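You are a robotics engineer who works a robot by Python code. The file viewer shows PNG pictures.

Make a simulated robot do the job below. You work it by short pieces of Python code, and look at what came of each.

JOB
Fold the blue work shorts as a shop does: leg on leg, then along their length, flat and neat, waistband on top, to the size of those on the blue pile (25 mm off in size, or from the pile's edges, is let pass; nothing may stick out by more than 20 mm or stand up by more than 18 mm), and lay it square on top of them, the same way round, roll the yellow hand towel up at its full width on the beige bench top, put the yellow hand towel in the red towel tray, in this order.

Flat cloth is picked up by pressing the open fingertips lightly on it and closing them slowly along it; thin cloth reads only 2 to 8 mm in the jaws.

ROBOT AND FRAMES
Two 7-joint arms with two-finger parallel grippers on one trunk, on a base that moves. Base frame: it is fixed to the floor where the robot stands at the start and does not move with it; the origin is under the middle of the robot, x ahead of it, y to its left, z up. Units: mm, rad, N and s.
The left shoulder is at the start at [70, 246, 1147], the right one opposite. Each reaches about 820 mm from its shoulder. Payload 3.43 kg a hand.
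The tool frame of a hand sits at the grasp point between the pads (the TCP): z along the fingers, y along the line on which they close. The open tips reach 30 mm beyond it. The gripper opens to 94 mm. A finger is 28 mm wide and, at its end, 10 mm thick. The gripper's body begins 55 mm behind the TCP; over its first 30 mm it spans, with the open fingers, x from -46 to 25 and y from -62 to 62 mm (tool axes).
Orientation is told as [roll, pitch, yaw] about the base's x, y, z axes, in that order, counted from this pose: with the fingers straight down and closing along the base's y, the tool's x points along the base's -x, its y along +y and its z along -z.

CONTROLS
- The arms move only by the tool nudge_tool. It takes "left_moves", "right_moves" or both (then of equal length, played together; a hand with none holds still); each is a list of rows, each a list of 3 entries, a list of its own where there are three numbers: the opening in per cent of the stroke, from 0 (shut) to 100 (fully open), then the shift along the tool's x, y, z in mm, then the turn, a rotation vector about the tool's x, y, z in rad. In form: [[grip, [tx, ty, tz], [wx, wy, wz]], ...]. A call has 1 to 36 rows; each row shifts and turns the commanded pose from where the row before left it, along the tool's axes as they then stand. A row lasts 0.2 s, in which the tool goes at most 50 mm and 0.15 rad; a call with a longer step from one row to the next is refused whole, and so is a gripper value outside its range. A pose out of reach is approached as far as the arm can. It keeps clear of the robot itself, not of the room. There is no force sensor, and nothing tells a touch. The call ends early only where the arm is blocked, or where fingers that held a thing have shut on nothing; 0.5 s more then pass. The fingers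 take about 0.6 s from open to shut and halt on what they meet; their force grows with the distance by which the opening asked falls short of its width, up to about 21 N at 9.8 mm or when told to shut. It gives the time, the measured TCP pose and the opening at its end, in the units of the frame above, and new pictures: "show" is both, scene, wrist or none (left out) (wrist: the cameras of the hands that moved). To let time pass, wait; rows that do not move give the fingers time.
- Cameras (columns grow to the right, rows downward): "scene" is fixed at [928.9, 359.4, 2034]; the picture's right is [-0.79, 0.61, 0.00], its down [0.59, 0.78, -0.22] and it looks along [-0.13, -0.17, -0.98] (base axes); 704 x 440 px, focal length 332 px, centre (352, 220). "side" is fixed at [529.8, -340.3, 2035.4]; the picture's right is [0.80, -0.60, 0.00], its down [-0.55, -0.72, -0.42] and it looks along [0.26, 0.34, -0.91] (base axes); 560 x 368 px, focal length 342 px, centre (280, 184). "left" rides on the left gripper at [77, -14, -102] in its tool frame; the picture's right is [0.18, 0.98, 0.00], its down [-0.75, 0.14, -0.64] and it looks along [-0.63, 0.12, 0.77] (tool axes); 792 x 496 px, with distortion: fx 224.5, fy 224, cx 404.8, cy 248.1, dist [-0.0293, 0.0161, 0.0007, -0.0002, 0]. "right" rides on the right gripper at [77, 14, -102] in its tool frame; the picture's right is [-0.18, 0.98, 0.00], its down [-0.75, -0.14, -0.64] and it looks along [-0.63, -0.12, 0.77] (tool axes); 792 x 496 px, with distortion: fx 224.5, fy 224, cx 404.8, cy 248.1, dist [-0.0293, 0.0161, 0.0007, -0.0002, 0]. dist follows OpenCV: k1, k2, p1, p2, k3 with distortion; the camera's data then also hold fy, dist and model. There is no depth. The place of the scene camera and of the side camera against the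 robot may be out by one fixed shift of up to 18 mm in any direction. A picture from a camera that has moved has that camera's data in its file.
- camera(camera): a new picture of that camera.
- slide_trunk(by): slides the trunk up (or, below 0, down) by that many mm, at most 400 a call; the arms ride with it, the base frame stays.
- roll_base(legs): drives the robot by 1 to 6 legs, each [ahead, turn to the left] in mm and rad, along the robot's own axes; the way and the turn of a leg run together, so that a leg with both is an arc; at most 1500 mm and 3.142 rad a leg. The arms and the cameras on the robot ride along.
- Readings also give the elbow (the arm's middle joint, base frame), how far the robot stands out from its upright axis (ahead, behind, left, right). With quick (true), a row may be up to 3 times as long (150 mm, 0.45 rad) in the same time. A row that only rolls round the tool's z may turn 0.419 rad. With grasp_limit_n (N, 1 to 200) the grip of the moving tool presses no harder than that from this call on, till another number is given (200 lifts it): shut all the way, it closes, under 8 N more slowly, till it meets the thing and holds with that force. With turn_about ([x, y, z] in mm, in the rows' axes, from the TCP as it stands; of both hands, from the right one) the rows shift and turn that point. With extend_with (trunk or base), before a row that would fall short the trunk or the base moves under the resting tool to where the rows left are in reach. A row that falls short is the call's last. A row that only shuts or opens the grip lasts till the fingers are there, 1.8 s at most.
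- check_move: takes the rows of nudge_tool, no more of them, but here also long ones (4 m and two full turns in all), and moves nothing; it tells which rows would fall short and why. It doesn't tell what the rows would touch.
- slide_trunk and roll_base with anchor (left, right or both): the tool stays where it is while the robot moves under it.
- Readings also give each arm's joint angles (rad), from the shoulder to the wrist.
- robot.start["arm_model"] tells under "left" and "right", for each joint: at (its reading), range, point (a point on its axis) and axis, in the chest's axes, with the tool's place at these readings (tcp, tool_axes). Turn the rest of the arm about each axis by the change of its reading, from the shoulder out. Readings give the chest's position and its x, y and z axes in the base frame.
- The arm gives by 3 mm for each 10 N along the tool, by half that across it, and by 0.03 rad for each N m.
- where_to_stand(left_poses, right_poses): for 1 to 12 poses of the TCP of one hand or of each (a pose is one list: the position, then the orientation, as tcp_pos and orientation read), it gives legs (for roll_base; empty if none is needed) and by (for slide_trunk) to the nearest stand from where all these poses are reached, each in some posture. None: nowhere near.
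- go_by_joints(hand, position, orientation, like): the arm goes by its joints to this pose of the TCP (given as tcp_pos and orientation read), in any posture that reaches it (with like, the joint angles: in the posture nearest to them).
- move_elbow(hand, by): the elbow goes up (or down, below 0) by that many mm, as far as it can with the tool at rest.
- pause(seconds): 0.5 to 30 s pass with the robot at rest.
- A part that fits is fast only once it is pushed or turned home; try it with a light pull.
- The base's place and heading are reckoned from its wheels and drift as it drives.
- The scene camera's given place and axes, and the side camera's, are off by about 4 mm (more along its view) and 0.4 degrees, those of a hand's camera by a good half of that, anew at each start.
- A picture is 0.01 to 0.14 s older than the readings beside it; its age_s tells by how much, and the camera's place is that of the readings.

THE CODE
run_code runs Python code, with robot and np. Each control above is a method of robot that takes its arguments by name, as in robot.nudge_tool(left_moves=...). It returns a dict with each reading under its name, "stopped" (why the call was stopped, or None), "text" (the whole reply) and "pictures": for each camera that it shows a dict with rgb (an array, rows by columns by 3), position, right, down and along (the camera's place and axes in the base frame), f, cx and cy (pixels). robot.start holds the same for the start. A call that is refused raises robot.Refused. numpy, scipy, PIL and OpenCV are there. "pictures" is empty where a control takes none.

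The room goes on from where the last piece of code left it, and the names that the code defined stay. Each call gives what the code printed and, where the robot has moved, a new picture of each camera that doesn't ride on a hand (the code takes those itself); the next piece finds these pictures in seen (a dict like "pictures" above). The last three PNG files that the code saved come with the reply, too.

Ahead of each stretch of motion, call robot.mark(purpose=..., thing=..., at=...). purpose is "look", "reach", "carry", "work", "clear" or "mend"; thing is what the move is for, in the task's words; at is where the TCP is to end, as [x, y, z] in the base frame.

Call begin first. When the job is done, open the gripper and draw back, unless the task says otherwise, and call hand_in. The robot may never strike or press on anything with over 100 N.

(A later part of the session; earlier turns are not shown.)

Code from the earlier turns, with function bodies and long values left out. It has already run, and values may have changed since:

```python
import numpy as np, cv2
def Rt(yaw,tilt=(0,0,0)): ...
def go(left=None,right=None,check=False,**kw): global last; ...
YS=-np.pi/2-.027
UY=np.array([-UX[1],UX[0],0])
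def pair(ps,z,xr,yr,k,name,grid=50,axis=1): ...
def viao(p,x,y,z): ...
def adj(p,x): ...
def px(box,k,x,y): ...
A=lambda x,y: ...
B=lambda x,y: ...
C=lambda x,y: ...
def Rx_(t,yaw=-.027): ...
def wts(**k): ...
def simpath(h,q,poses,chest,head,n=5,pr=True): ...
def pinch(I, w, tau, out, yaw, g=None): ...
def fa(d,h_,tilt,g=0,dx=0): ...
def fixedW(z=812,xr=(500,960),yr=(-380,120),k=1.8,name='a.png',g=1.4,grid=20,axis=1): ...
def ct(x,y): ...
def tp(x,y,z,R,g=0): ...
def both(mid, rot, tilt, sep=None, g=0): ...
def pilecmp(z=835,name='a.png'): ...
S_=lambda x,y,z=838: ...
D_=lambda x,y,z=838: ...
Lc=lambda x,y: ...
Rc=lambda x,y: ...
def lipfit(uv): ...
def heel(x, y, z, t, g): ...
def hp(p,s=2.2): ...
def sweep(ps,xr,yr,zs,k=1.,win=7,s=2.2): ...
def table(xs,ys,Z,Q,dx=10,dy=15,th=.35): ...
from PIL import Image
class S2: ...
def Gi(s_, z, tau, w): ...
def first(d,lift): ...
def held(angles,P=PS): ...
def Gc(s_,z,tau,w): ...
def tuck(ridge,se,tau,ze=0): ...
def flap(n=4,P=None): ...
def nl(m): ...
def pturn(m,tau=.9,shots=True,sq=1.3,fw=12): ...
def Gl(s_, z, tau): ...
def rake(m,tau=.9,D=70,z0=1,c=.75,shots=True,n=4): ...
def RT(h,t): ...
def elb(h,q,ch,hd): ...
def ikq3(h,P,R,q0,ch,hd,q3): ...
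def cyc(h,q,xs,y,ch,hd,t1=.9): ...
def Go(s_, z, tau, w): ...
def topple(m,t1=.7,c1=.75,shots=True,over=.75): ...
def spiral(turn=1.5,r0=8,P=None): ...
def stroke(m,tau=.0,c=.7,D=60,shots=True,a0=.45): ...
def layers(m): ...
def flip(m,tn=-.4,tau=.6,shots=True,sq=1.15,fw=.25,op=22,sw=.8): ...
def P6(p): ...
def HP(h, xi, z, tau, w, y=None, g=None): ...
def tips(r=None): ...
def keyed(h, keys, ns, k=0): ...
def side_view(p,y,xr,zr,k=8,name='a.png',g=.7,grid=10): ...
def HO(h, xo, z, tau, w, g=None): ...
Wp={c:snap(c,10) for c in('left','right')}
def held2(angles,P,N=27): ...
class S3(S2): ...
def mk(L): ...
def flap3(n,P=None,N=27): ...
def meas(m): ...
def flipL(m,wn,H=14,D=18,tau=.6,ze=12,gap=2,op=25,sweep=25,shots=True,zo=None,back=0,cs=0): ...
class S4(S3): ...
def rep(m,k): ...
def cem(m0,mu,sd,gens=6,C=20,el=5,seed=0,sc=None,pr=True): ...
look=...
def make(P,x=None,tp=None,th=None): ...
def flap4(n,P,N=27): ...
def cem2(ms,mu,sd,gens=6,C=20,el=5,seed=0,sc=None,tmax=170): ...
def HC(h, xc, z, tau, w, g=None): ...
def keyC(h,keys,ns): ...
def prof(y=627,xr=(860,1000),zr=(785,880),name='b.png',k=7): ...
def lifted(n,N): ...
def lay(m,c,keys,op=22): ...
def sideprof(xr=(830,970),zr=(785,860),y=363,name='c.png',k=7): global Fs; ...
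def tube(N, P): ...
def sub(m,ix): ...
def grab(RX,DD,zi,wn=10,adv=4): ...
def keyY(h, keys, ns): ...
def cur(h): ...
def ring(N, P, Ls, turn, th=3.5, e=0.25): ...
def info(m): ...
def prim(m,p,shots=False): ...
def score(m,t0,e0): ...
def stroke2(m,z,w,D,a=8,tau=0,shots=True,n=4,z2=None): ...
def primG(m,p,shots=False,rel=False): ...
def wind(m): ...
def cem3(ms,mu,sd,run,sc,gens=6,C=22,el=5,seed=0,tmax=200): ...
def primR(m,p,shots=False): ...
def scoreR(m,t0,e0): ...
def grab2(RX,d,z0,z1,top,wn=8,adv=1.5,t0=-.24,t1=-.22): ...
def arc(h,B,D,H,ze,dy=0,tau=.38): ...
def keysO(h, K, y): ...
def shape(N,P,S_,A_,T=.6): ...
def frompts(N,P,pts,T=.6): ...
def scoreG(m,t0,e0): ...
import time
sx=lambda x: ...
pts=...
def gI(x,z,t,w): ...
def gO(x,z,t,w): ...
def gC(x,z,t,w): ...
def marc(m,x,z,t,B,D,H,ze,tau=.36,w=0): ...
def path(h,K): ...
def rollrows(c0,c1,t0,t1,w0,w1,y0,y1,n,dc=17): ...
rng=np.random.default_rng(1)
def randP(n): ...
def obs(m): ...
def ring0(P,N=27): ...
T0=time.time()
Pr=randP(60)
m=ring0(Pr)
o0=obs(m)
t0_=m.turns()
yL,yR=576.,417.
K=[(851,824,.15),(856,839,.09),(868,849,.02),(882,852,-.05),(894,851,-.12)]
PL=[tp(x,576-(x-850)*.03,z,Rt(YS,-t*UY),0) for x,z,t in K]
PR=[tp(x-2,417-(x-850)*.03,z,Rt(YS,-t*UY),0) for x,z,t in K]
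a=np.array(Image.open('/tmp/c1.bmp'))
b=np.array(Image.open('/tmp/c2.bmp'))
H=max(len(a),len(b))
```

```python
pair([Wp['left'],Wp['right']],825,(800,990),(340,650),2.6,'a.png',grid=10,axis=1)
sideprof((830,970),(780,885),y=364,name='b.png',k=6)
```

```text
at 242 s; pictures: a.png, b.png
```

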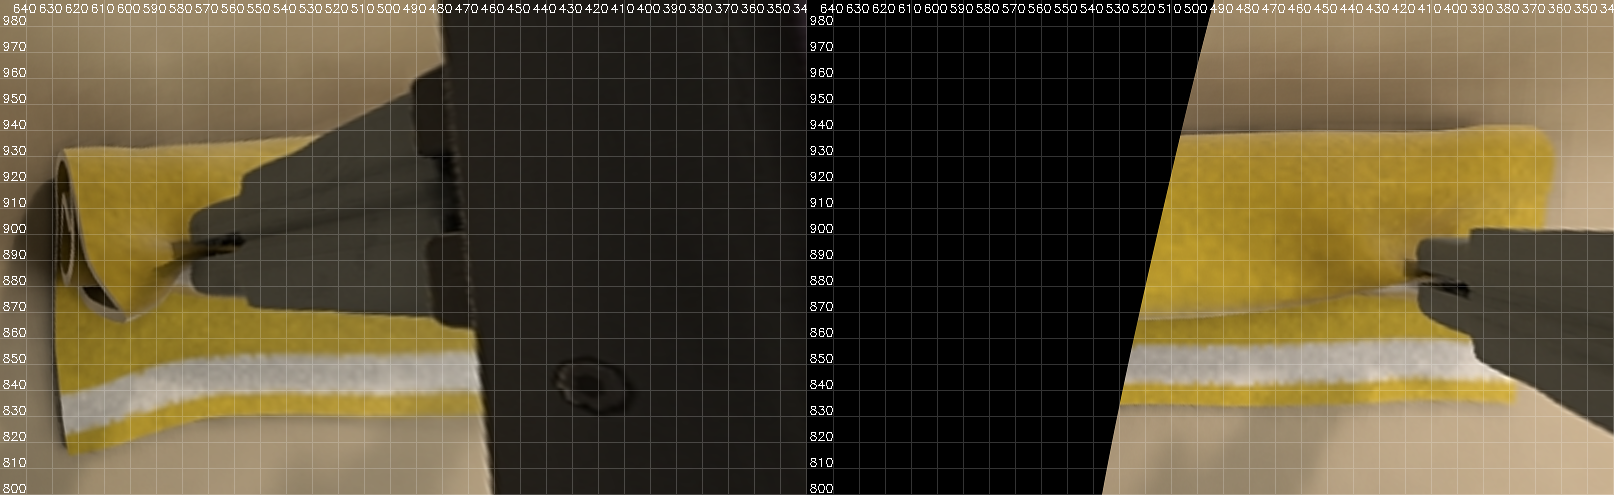

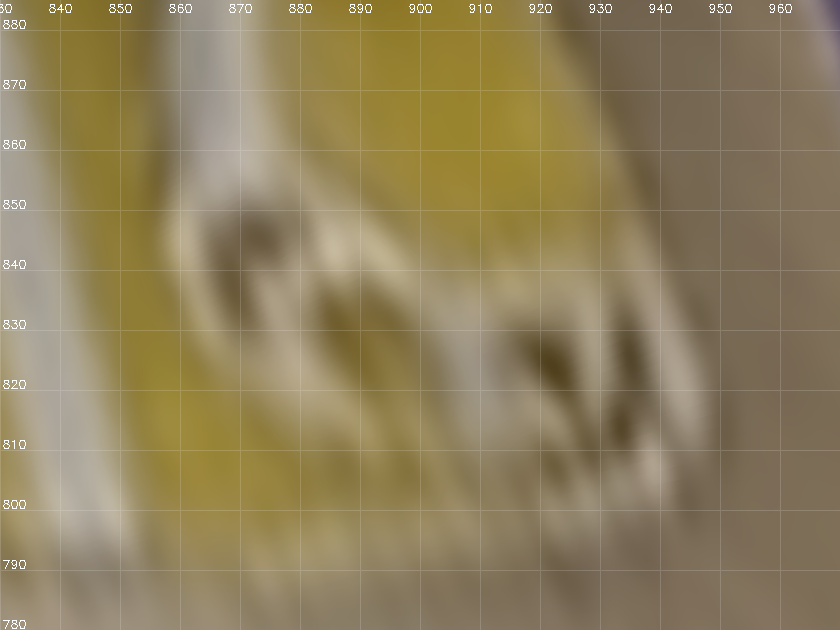

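```python
K=[(904,849,-.16),(913,845.5,-.2),(918,842,-.22)]
PL=[tp(x,576-(x-850)*.03,z,Rt(YS,-t*UY),0) for x,z,t in K];PR=[tp(x,417-(x-850)*.03,z,Rt(YS,-t*UY),0) for x,z,t in K]
r=go(PL,PR);tips()
look((280,40,580,320));prof(623,(850,990),(770,885),k=6)
sideprof((850,990),(770,885),y=364,name='/tmp/c2.bmp',k=6)
Image.fromarray(np.hstack([np.array(Image.open('b.png')),np.array(Image.open('/tmp/c2.bmp'))])).save('b.png')
pair([Wp['left'],Wp['right']],822,(800,990),(340,650),2.6,'c.png',grid=10,axis=1)
```

```text
t 242.8 stopped None base [507.0, 232.7, 0.37]
  left [923.4, 572.0, 872.1] [-0.216, -0.003, -1.595] w 3.6 q [1.869, 0.106, 0.398, 1.351, -0.36, -1.03, -1.129] meas-cmd [-1.14 -1.78  0.82]
  right [924.6, 413.2, 871.6] [-0.218, 0.0, -1.597] w 2.6 q [1.052, 0.22, 1.702, 1.332, 0.74, 1.785, -0.648] meas-cmd [ 0.06 -1.58  0.32]
   left near tip [915.2 572.1 843.2] far tip [918.7 572.  842.4] w 3.6 elbow [740.0, 606.0, 1306.0]
   right near tip [916.8 413.4 842.6] far tip [919.4 413.3 842. ] w 2.6 elbow [908.1, 85.0, 1107.0]
at 243 s; pictures: scene, side, a.png, b.png, c.png
```

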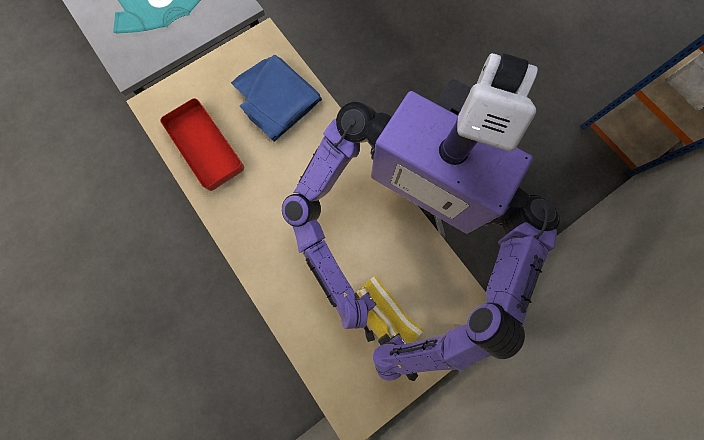

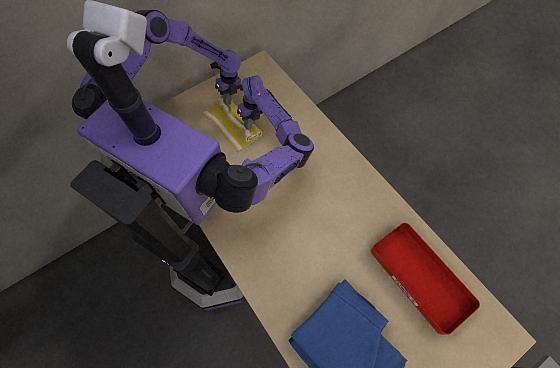

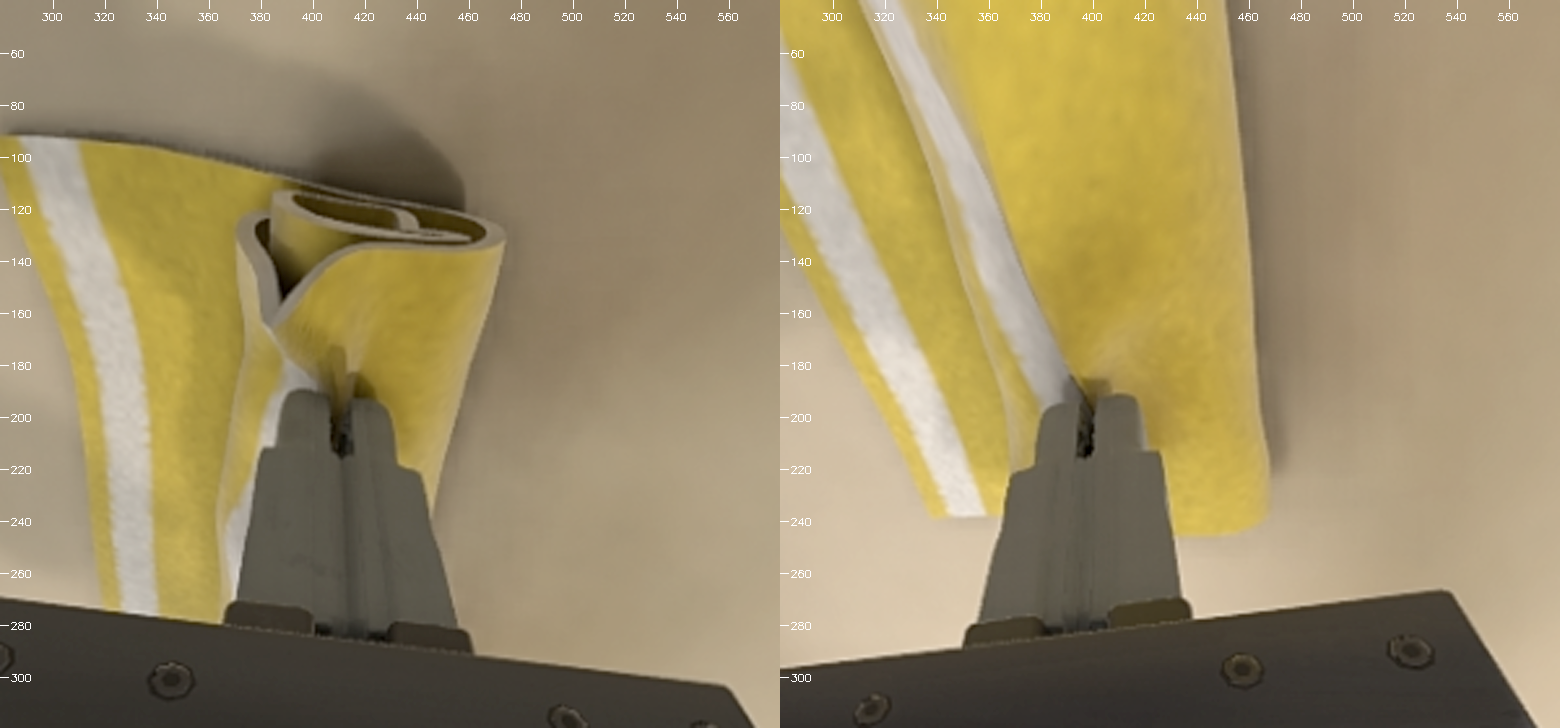

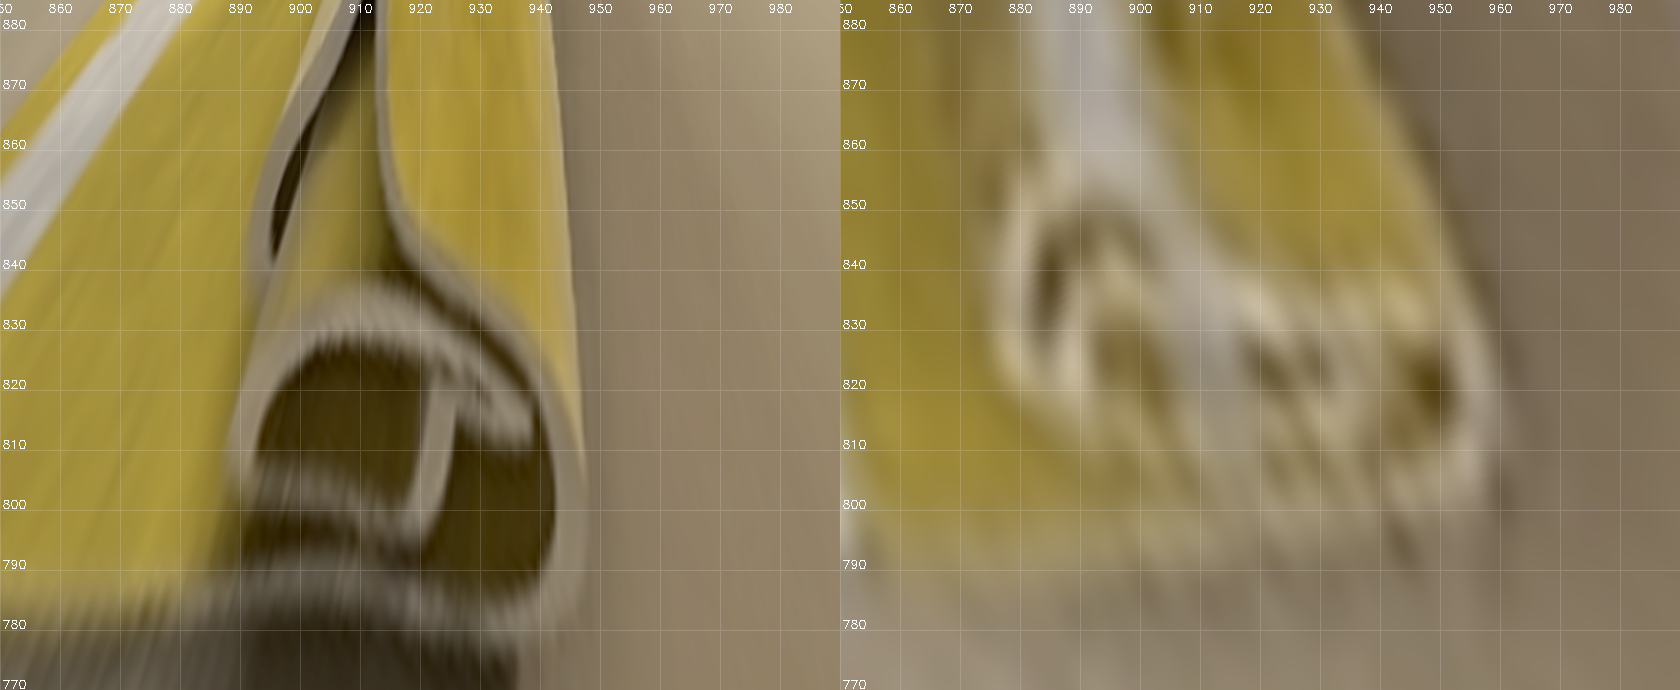

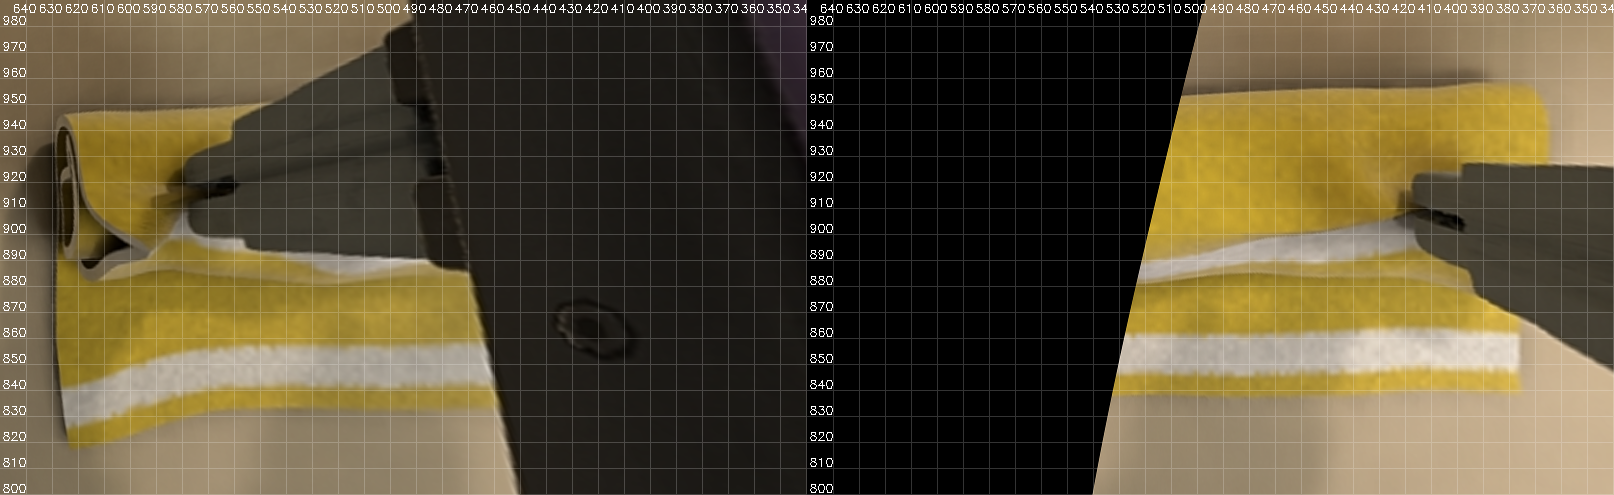

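```python
K=[(916,841,-.24,16),(916,839,-.27,32),(917,832,-.3,43),(917,820,-.3,44),(918.5,818.5,-.3,35),(922,817.3,-.28,27),(926.5,816.5,-.25,20),(930,816,-.23,14.5)]
yL,yR=574.,414.
PL=[HP('left',*k,y=yL) for k in K]+[tp(937,yL,814.8,Rt(YS,.22*UY),0),tp(937,yL,815.3,Rt(YS,.2*UY),0)]
off=[2,4.5,6.5,7,7,7,7,7]
PR=[HP('right',k[0]+o,*k[1:],y=yR) for k,o in zip(K,off)]+[tp(944,yR,814.8,Rt(YS,.22*UY),0),tp(944,yR,815.3,Rt(YS,.2*UY),0)]
robot.mark(purpose="reach",thing="yellow hand towel",at=[float(v) for v in PL[-1][0].round()])
go(PL,PR,check=True)
r=go(PL,PR);tips()
def view(xr=(850,990),yl=622,yr=364,zr=(775,885),z=820,box=(280,40,580,320),px=(800,990)):
    look(box);prof(yl,xr,zr,k=6)
    sideprof(xr,zr,y=yr,name='/tmp/c2.bmp',k=6)
    Image.fromarray(np.hstack([np.array(Image.open('b.png')),np.array(Image.open('/tmp/c2.bmp'))])).save('b.png')
    pair([Wp['left'],Wp['right']],z,px,(340,650),2.6,'c.png',grid=10,axis=1)
view(box=(250,40,550,320))
```

```text
left_moves 10 max step 12.2 0.03
right_moves 10 max step 13.0 0.03
every row is in reach
t 245.4 stopped None base [507.0, 232.7, 0.37]
  left [941.7, 571.8, 847.3] [-0.197, -0.003, -1.595] w 9.1 q [1.766, 0.072, 0.403, 1.208, -0.347, -1.038, -1.157] meas-cmd [-1.26 -2.04  2.6 ]
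  right [948.9, 412.1, 846.2] [-0.201, 0.0, -1.597] w 7.2 q [1.026, 0.183, 1.716, 1.197, 0.723, 1.74, -0.723] meas-cmd [-1.06 -1.74  1.5 ]
   left near tip [931.4 572.  818.8] far tip [940.3 571.7 817. ] w 9.1 elbow [749.0, 598.0, 1276.0]
   right near tip [939.4 412.3 817.5] far tip [946.4 412.2 816.1] w 7.2 elbow [902.0, 94.0, 1099.0]
at 245 s; pictures: scene, side, a.png, b.png, c.png
```

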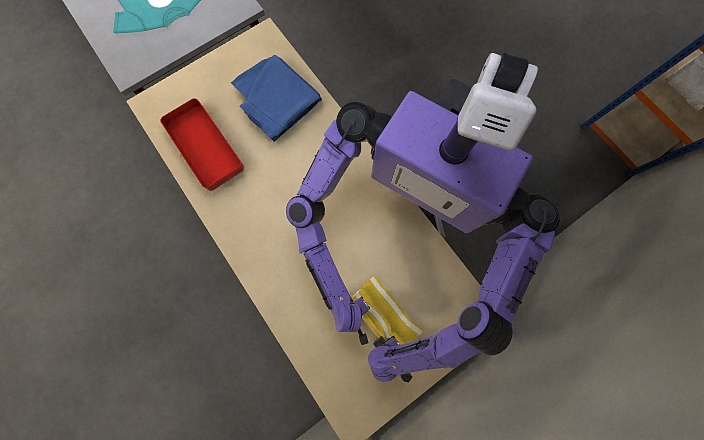

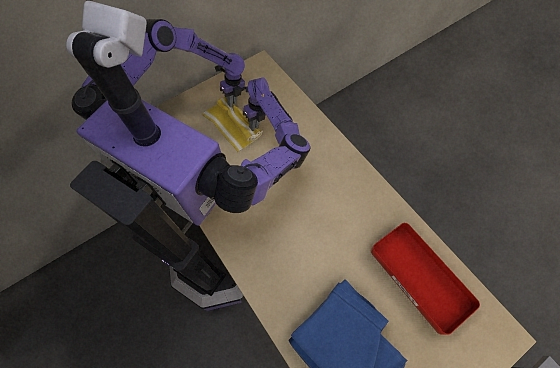

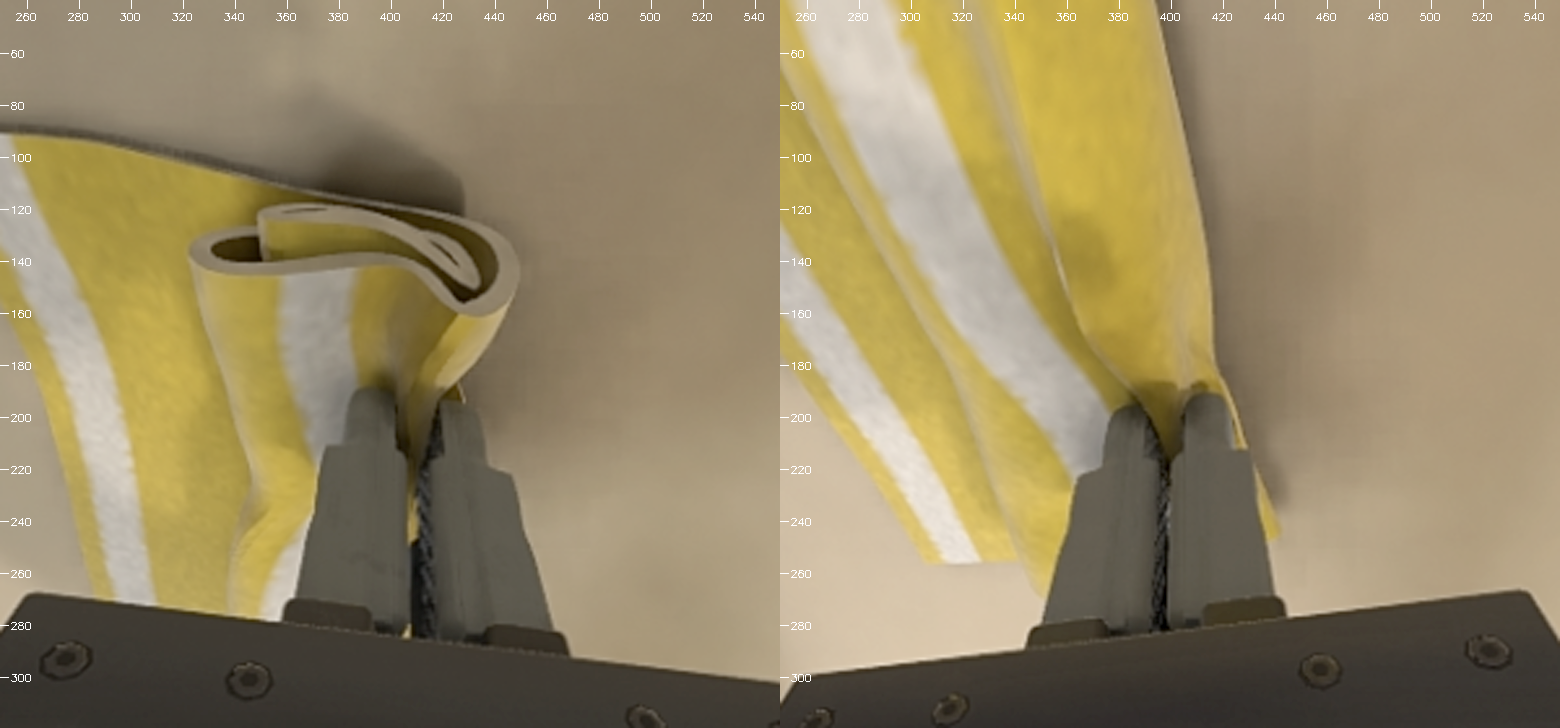

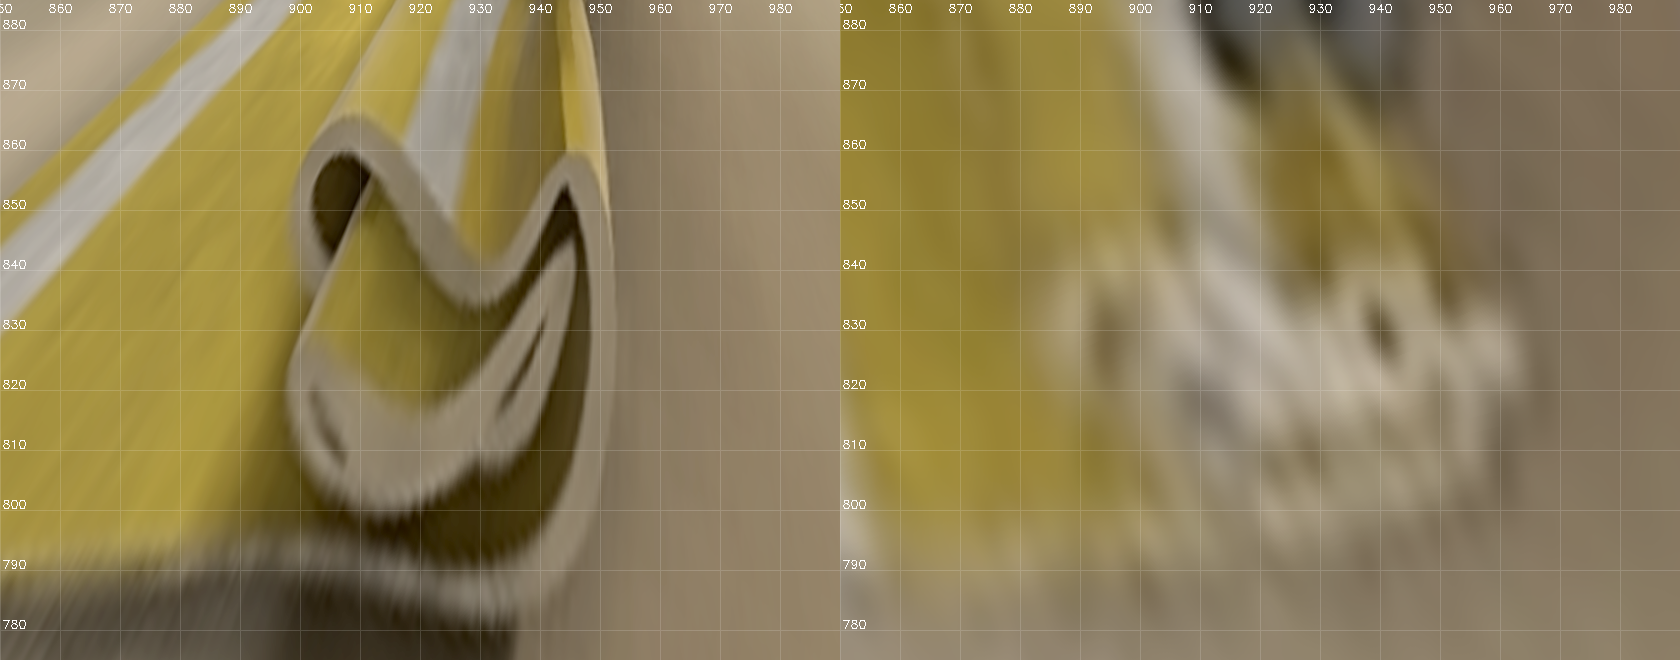

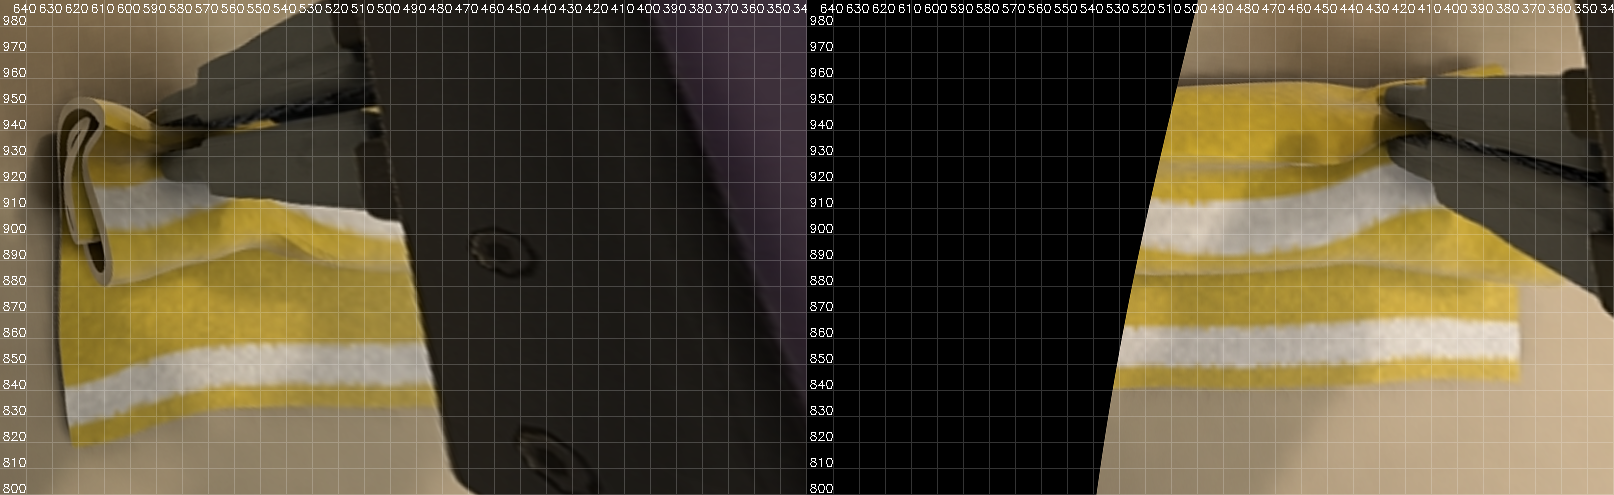

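```python
PL=arc('left',44,100,53,820,dy=4,tau=.4);PR=arc('right',42,107,56,820,dy=4,tau=.4)
robot.mark(purpose="work",thing="yellow hand towel",at=[float(v) for v in PL[-1][0].round()])
go(PL,PR,check=True)
r=go(PL[:6],PR[:6]);tips()
view(xr=(850,990),yl=624,box=(250,40,550,320),px=(820,1010))
```

```text
left_moves 8 max step 29.2 0.11
right_moves 8 max step 31.1 0.11
every row is in reach
t 247.2 stopped None base [507.0, 232.7, 0.37]
  left [890.2, 576.4, 868.5] [0.36, 0.0, -1.6] w 7.9 q [2.117, -0.143, 0.023, 1.93, -0.773, 0.257, -1.168] meas-cmd [-1.24 -1.09 -0.04]
  right [890.6, 416.4, 871.6] [0.358, 0.004, -1.597] w 7.0 q [1.134, 0.173, 1.422, 1.653, 0.192, 1.861, -0.178] meas-cmd [-0.31 -1.09  1.2 ]
   left near tip [897.1 576.2 839. ] far tip [904.5 576.  841.8] w 7.9 elbow [740.0, 540.0, 1370.0]
   right near tip [897.8 416.3 842.3] far tip [904.4 416.1 844.7] w 7.0 elbow [911.0, 101.0, 1120.0]
at 247 s; pictures: scene, side, a.png, b.png, c.png
```

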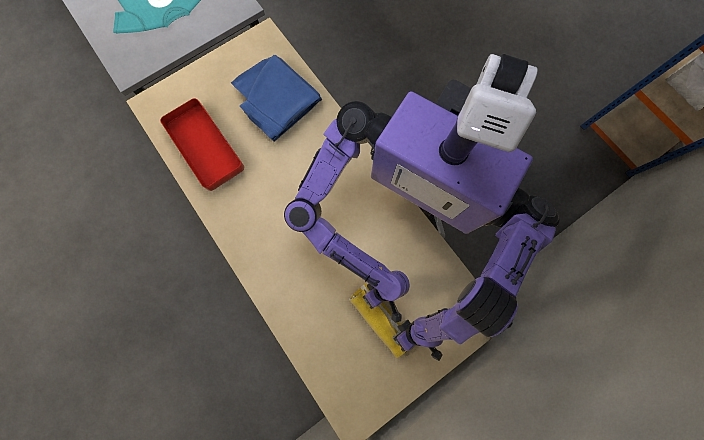

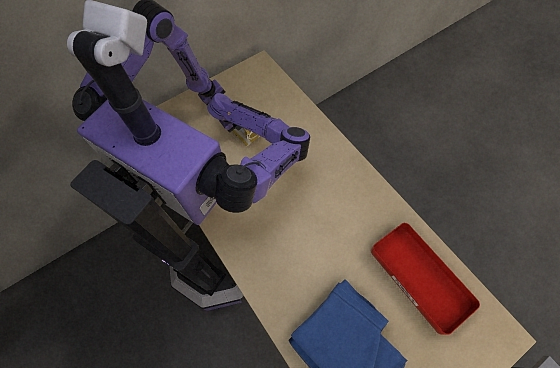

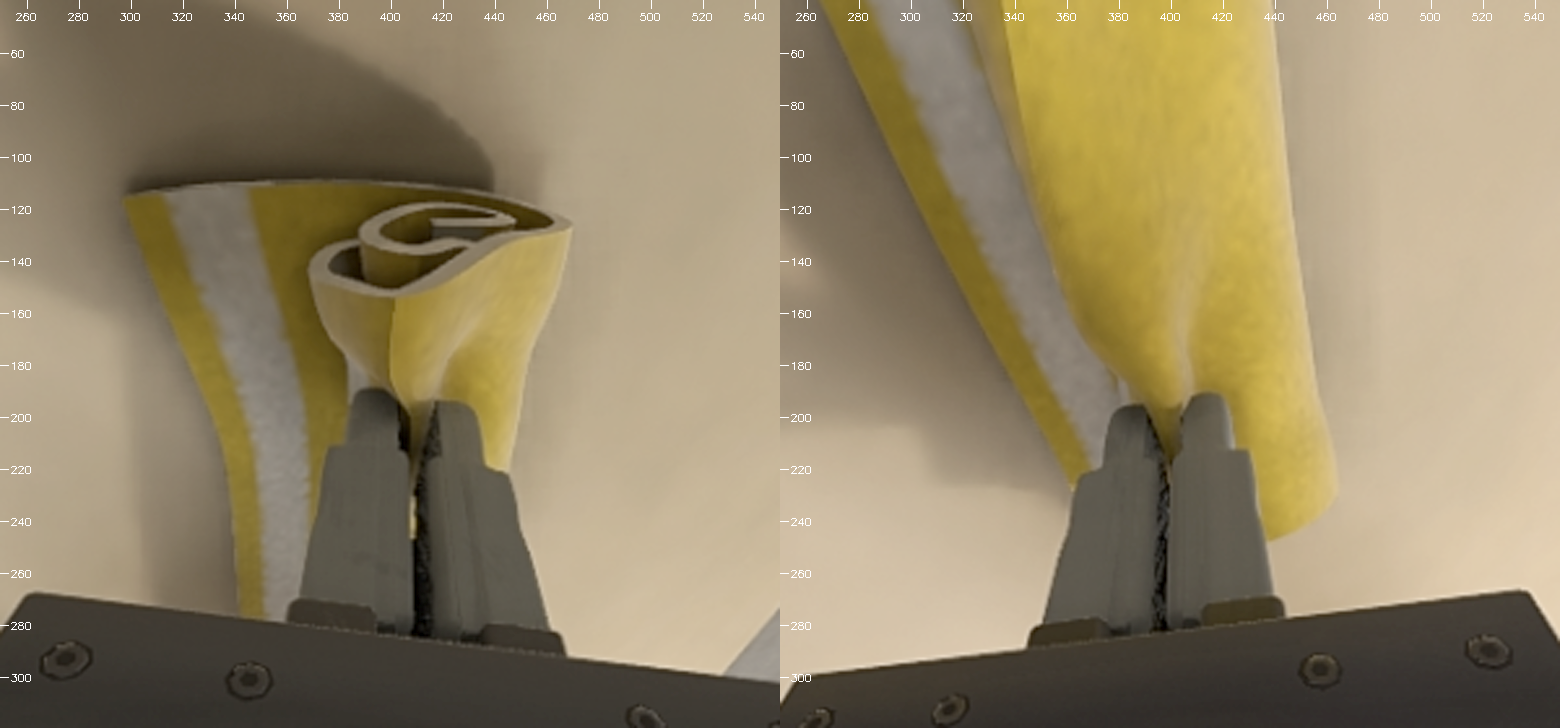

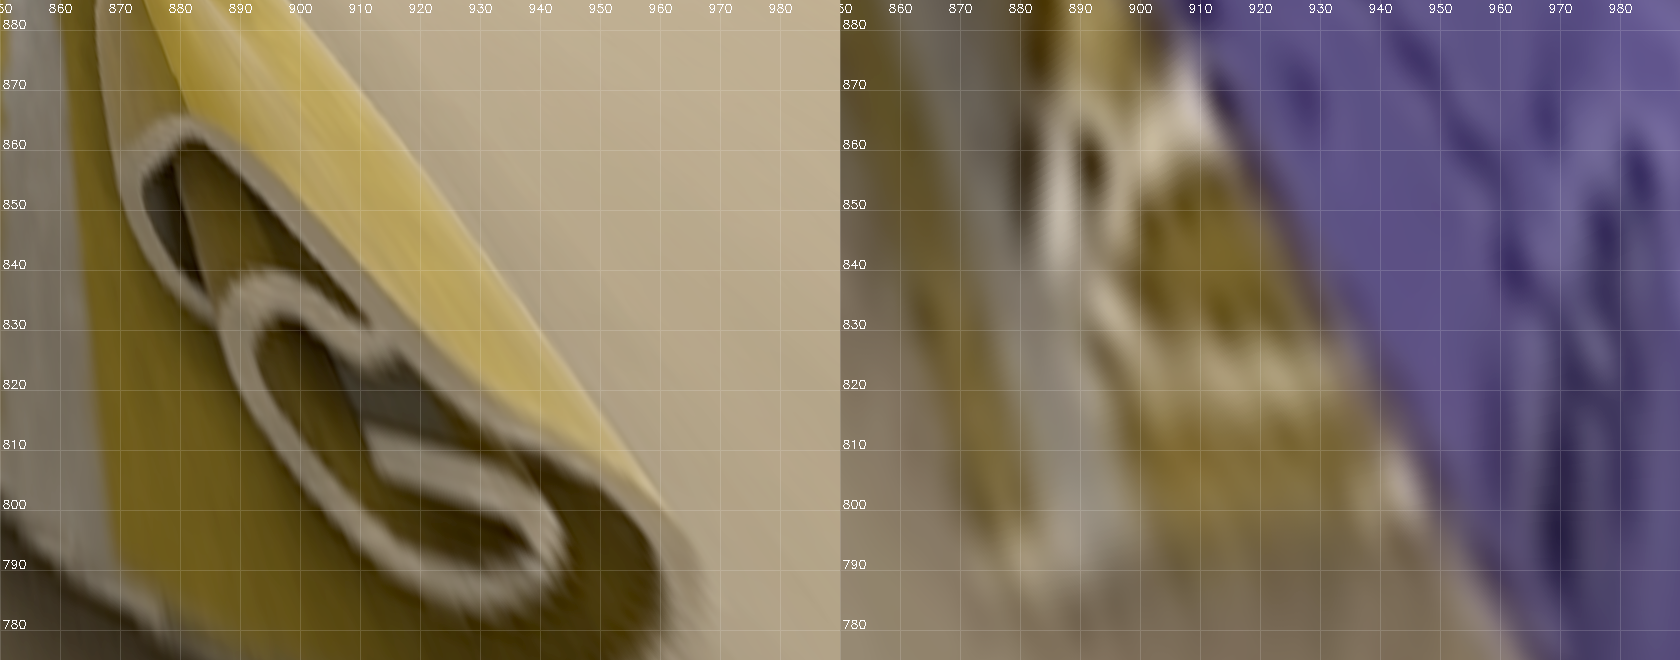

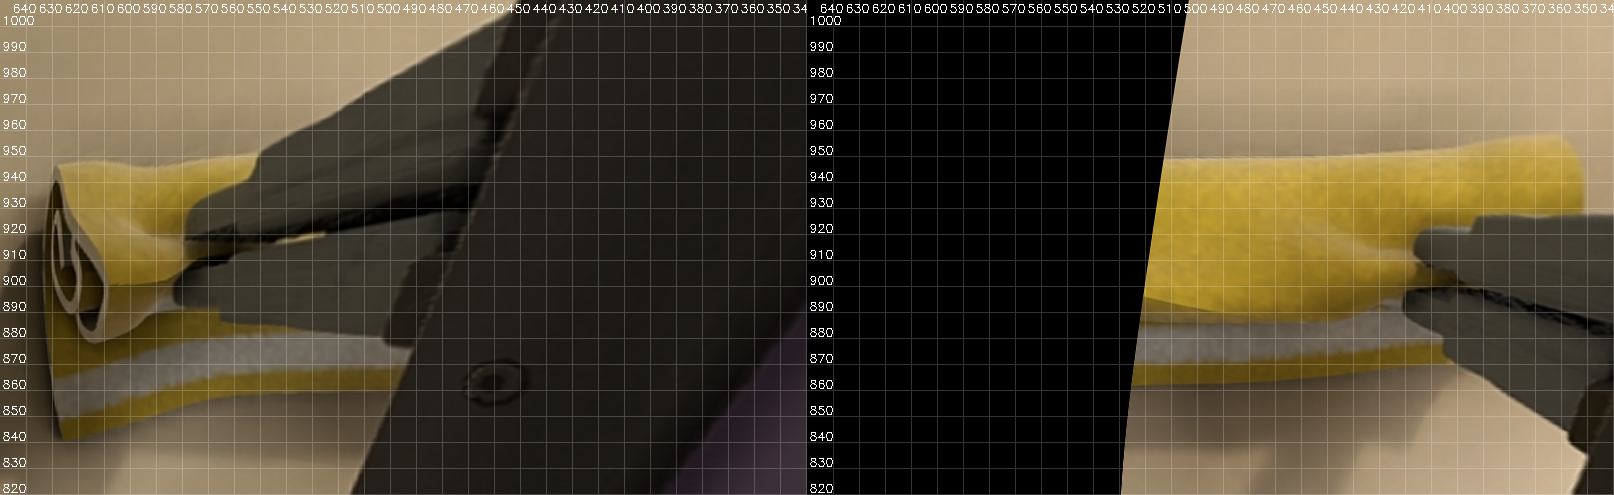

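```python
PL=path('left',[(888,578,830,.4),(880,578.5,822,.43),(877,578.5,818,.45)]);PR=path('right',[(887,418,831,.4),(878,418.5,822,.43),(874,418.5,818,.45)])
go(PL,PR,check=True)
r=go(PL,PR);tips()
view(xr=(830,970),yl=628,box=(250,40,550,320),px=(800,990))
```

```text
left_moves 3 max step 18.7 0.04
right_moves 3 max step 19.5 0.04
every row is in reach
t 248.3 stopped None base [507.0, 232.7, 0.37]
  left [862.5, 577.3, 846.2] [0.459, 0.0, -1.604] w 8.4 q [2.035, -0.241, -0.07, 2.009, -0.684, 0.585, -1.361] meas-cmd [-1.46 -1.55  1.19]
  right [860.7, 416.9, 846.7] [0.449, 0.002, -1.601] w 7.2 q [1.107, 0.094, 1.318, 1.641, 0.073, 1.895, -0.066] meas-cmd [-0.26 -1.95  1.69]
   left near tip [872.  577.  817.4] far tip [879.5 576.7 821.2] w 8.4 elbow [754.0, 518.0, 1346.0]
   right near tip [870.5 416.7 818.1] far tip [877.  416.5 821.2] w 7.2 elbow [899.0, 120.0, 1109.0]
code3:6: RuntimeWarning: overflow encountered in cast
  uv=proj(p,np.stack([X,Y,np.full_like(X,z)],-1)).astype(np.float32)
at 252 s; pictures: scene, side, a.png, b.png, c.png
```

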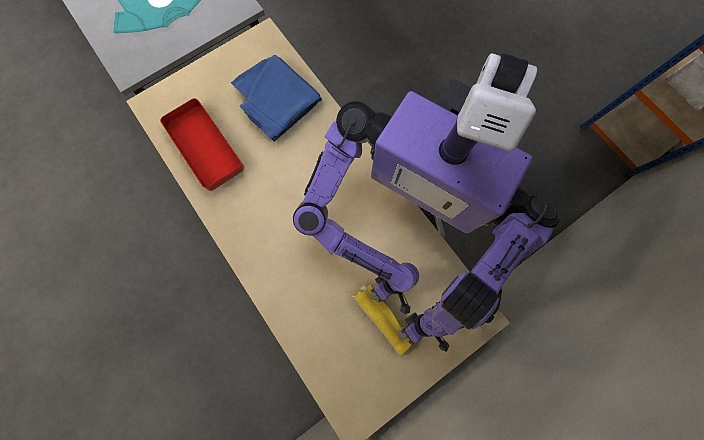

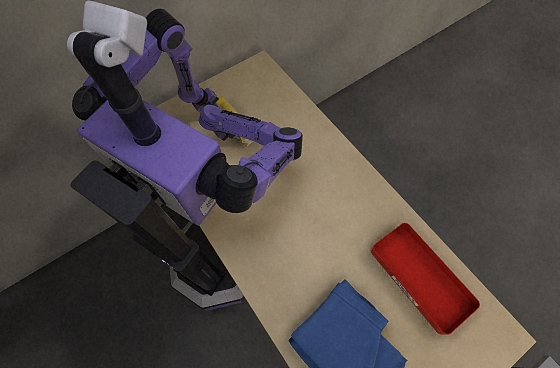

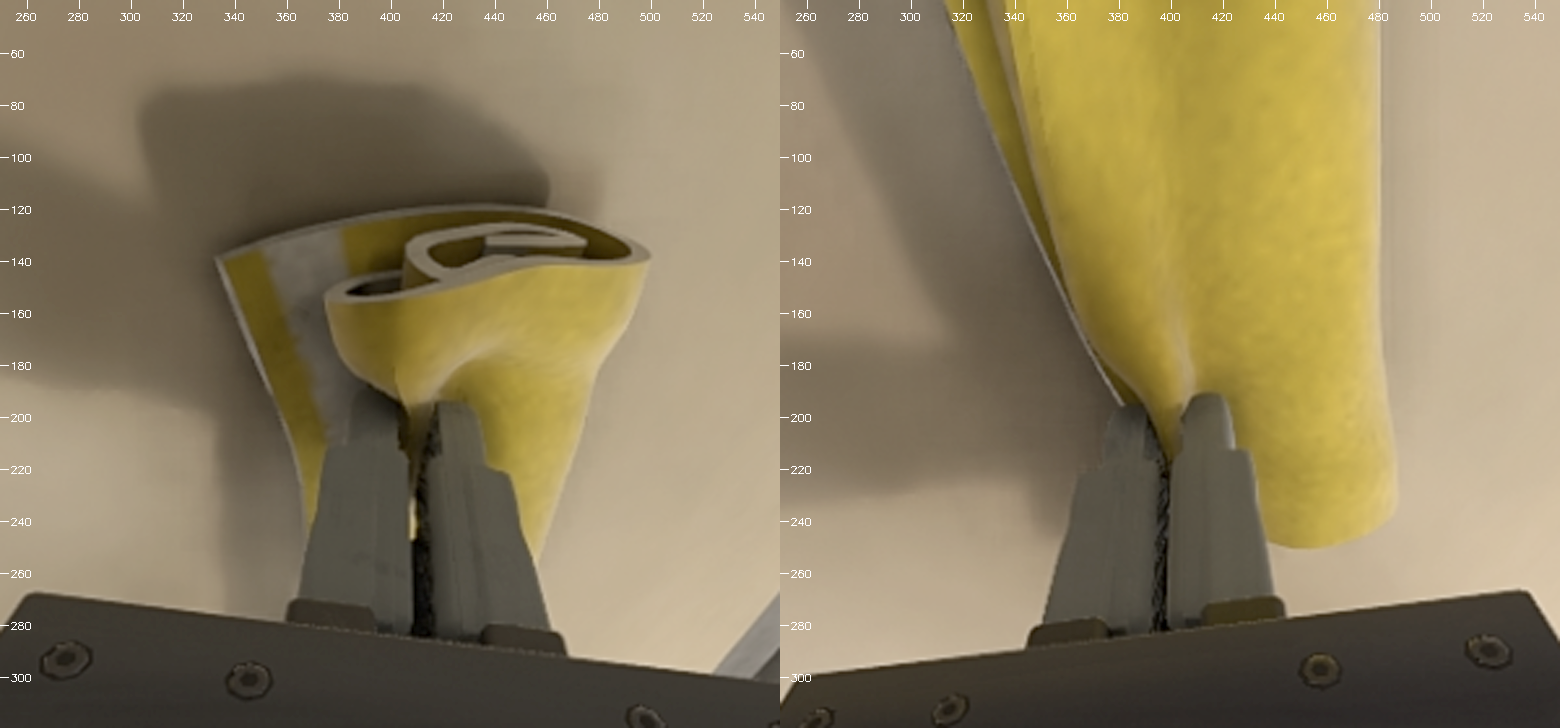

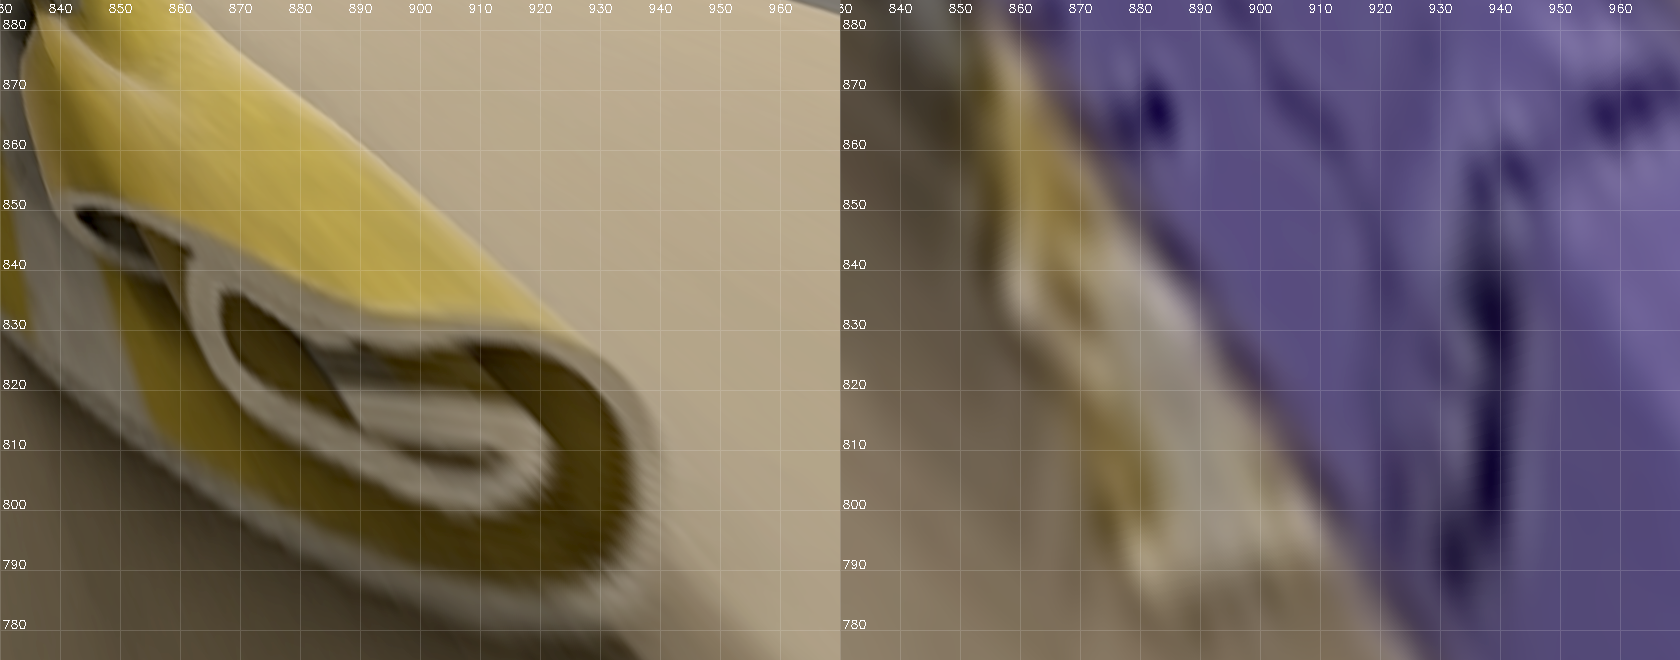

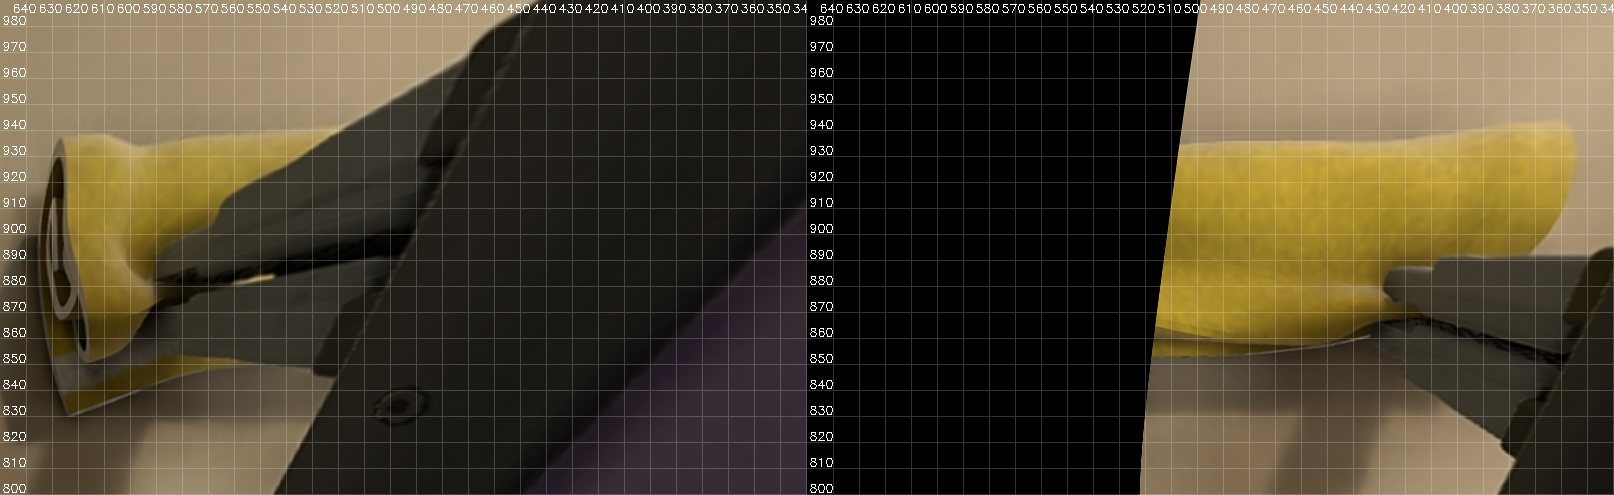

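```python
K=[(878,821.5,.36,16),(876,823,.25,25),(875,829,.14,34),(877,843,.05,44),(886,860,-.03,58),(908,870,-.09,74),(930,872,-.12,88)]
PL=keysO('left',K,[577,577,577,577,577,576.5,576])
PR=keysO('right',[(x-2,z,t,w) for x,z,t,w in K],[417.5,417.5,417.5,417.5,417,416.5,416])
robot.mark(purpose="clear",thing="yellow hand towel",at=[float(v) for v in PL[-1][0].round()])
go(PL,PR,check=True)
r=go(PL,PR);tips()
view(xr=(820,960),yl=627,yr=366,box=(280,20,580,300),px=(800,990),z=822)
```

```text
left_moves 7 max step 20.2 0.11
right_moves 7 max step 20.2 0.11
every row is in reach
t 253.6 stopped None base [507.0, 232.7, 0.37]
  left [888.2, 573.1, 907.7] [-0.12, -0.002, -1.597] w 87.6 q [2.105, 0.122, 0.3, 1.676, -0.394, -0.777, -1.18] meas-cmd [-1.69 -1.62  0.65]
  right [887.2, 413.1, 907.8] [-0.12, -0.003, -1.599] w 88.1 q [1.084, 0.251, 1.686, 1.567, 0.623, 1.873, -0.482] meas-cmd [-0.69 -1.62  0.75]
   left near tip [841.1 574.3 883.2] far tip [928.1 572.  872.7] w 87.6 elbow [718.0, 605.0, 1369.0]
   right near tip [839.9 414.4 883.3] far tip [927.3 411.9 872.7] w 88.1 elbow [914.0, 78.0, 1115.0]
at 254 s; pictures: scene, side, a.png, b.png, c.png
```

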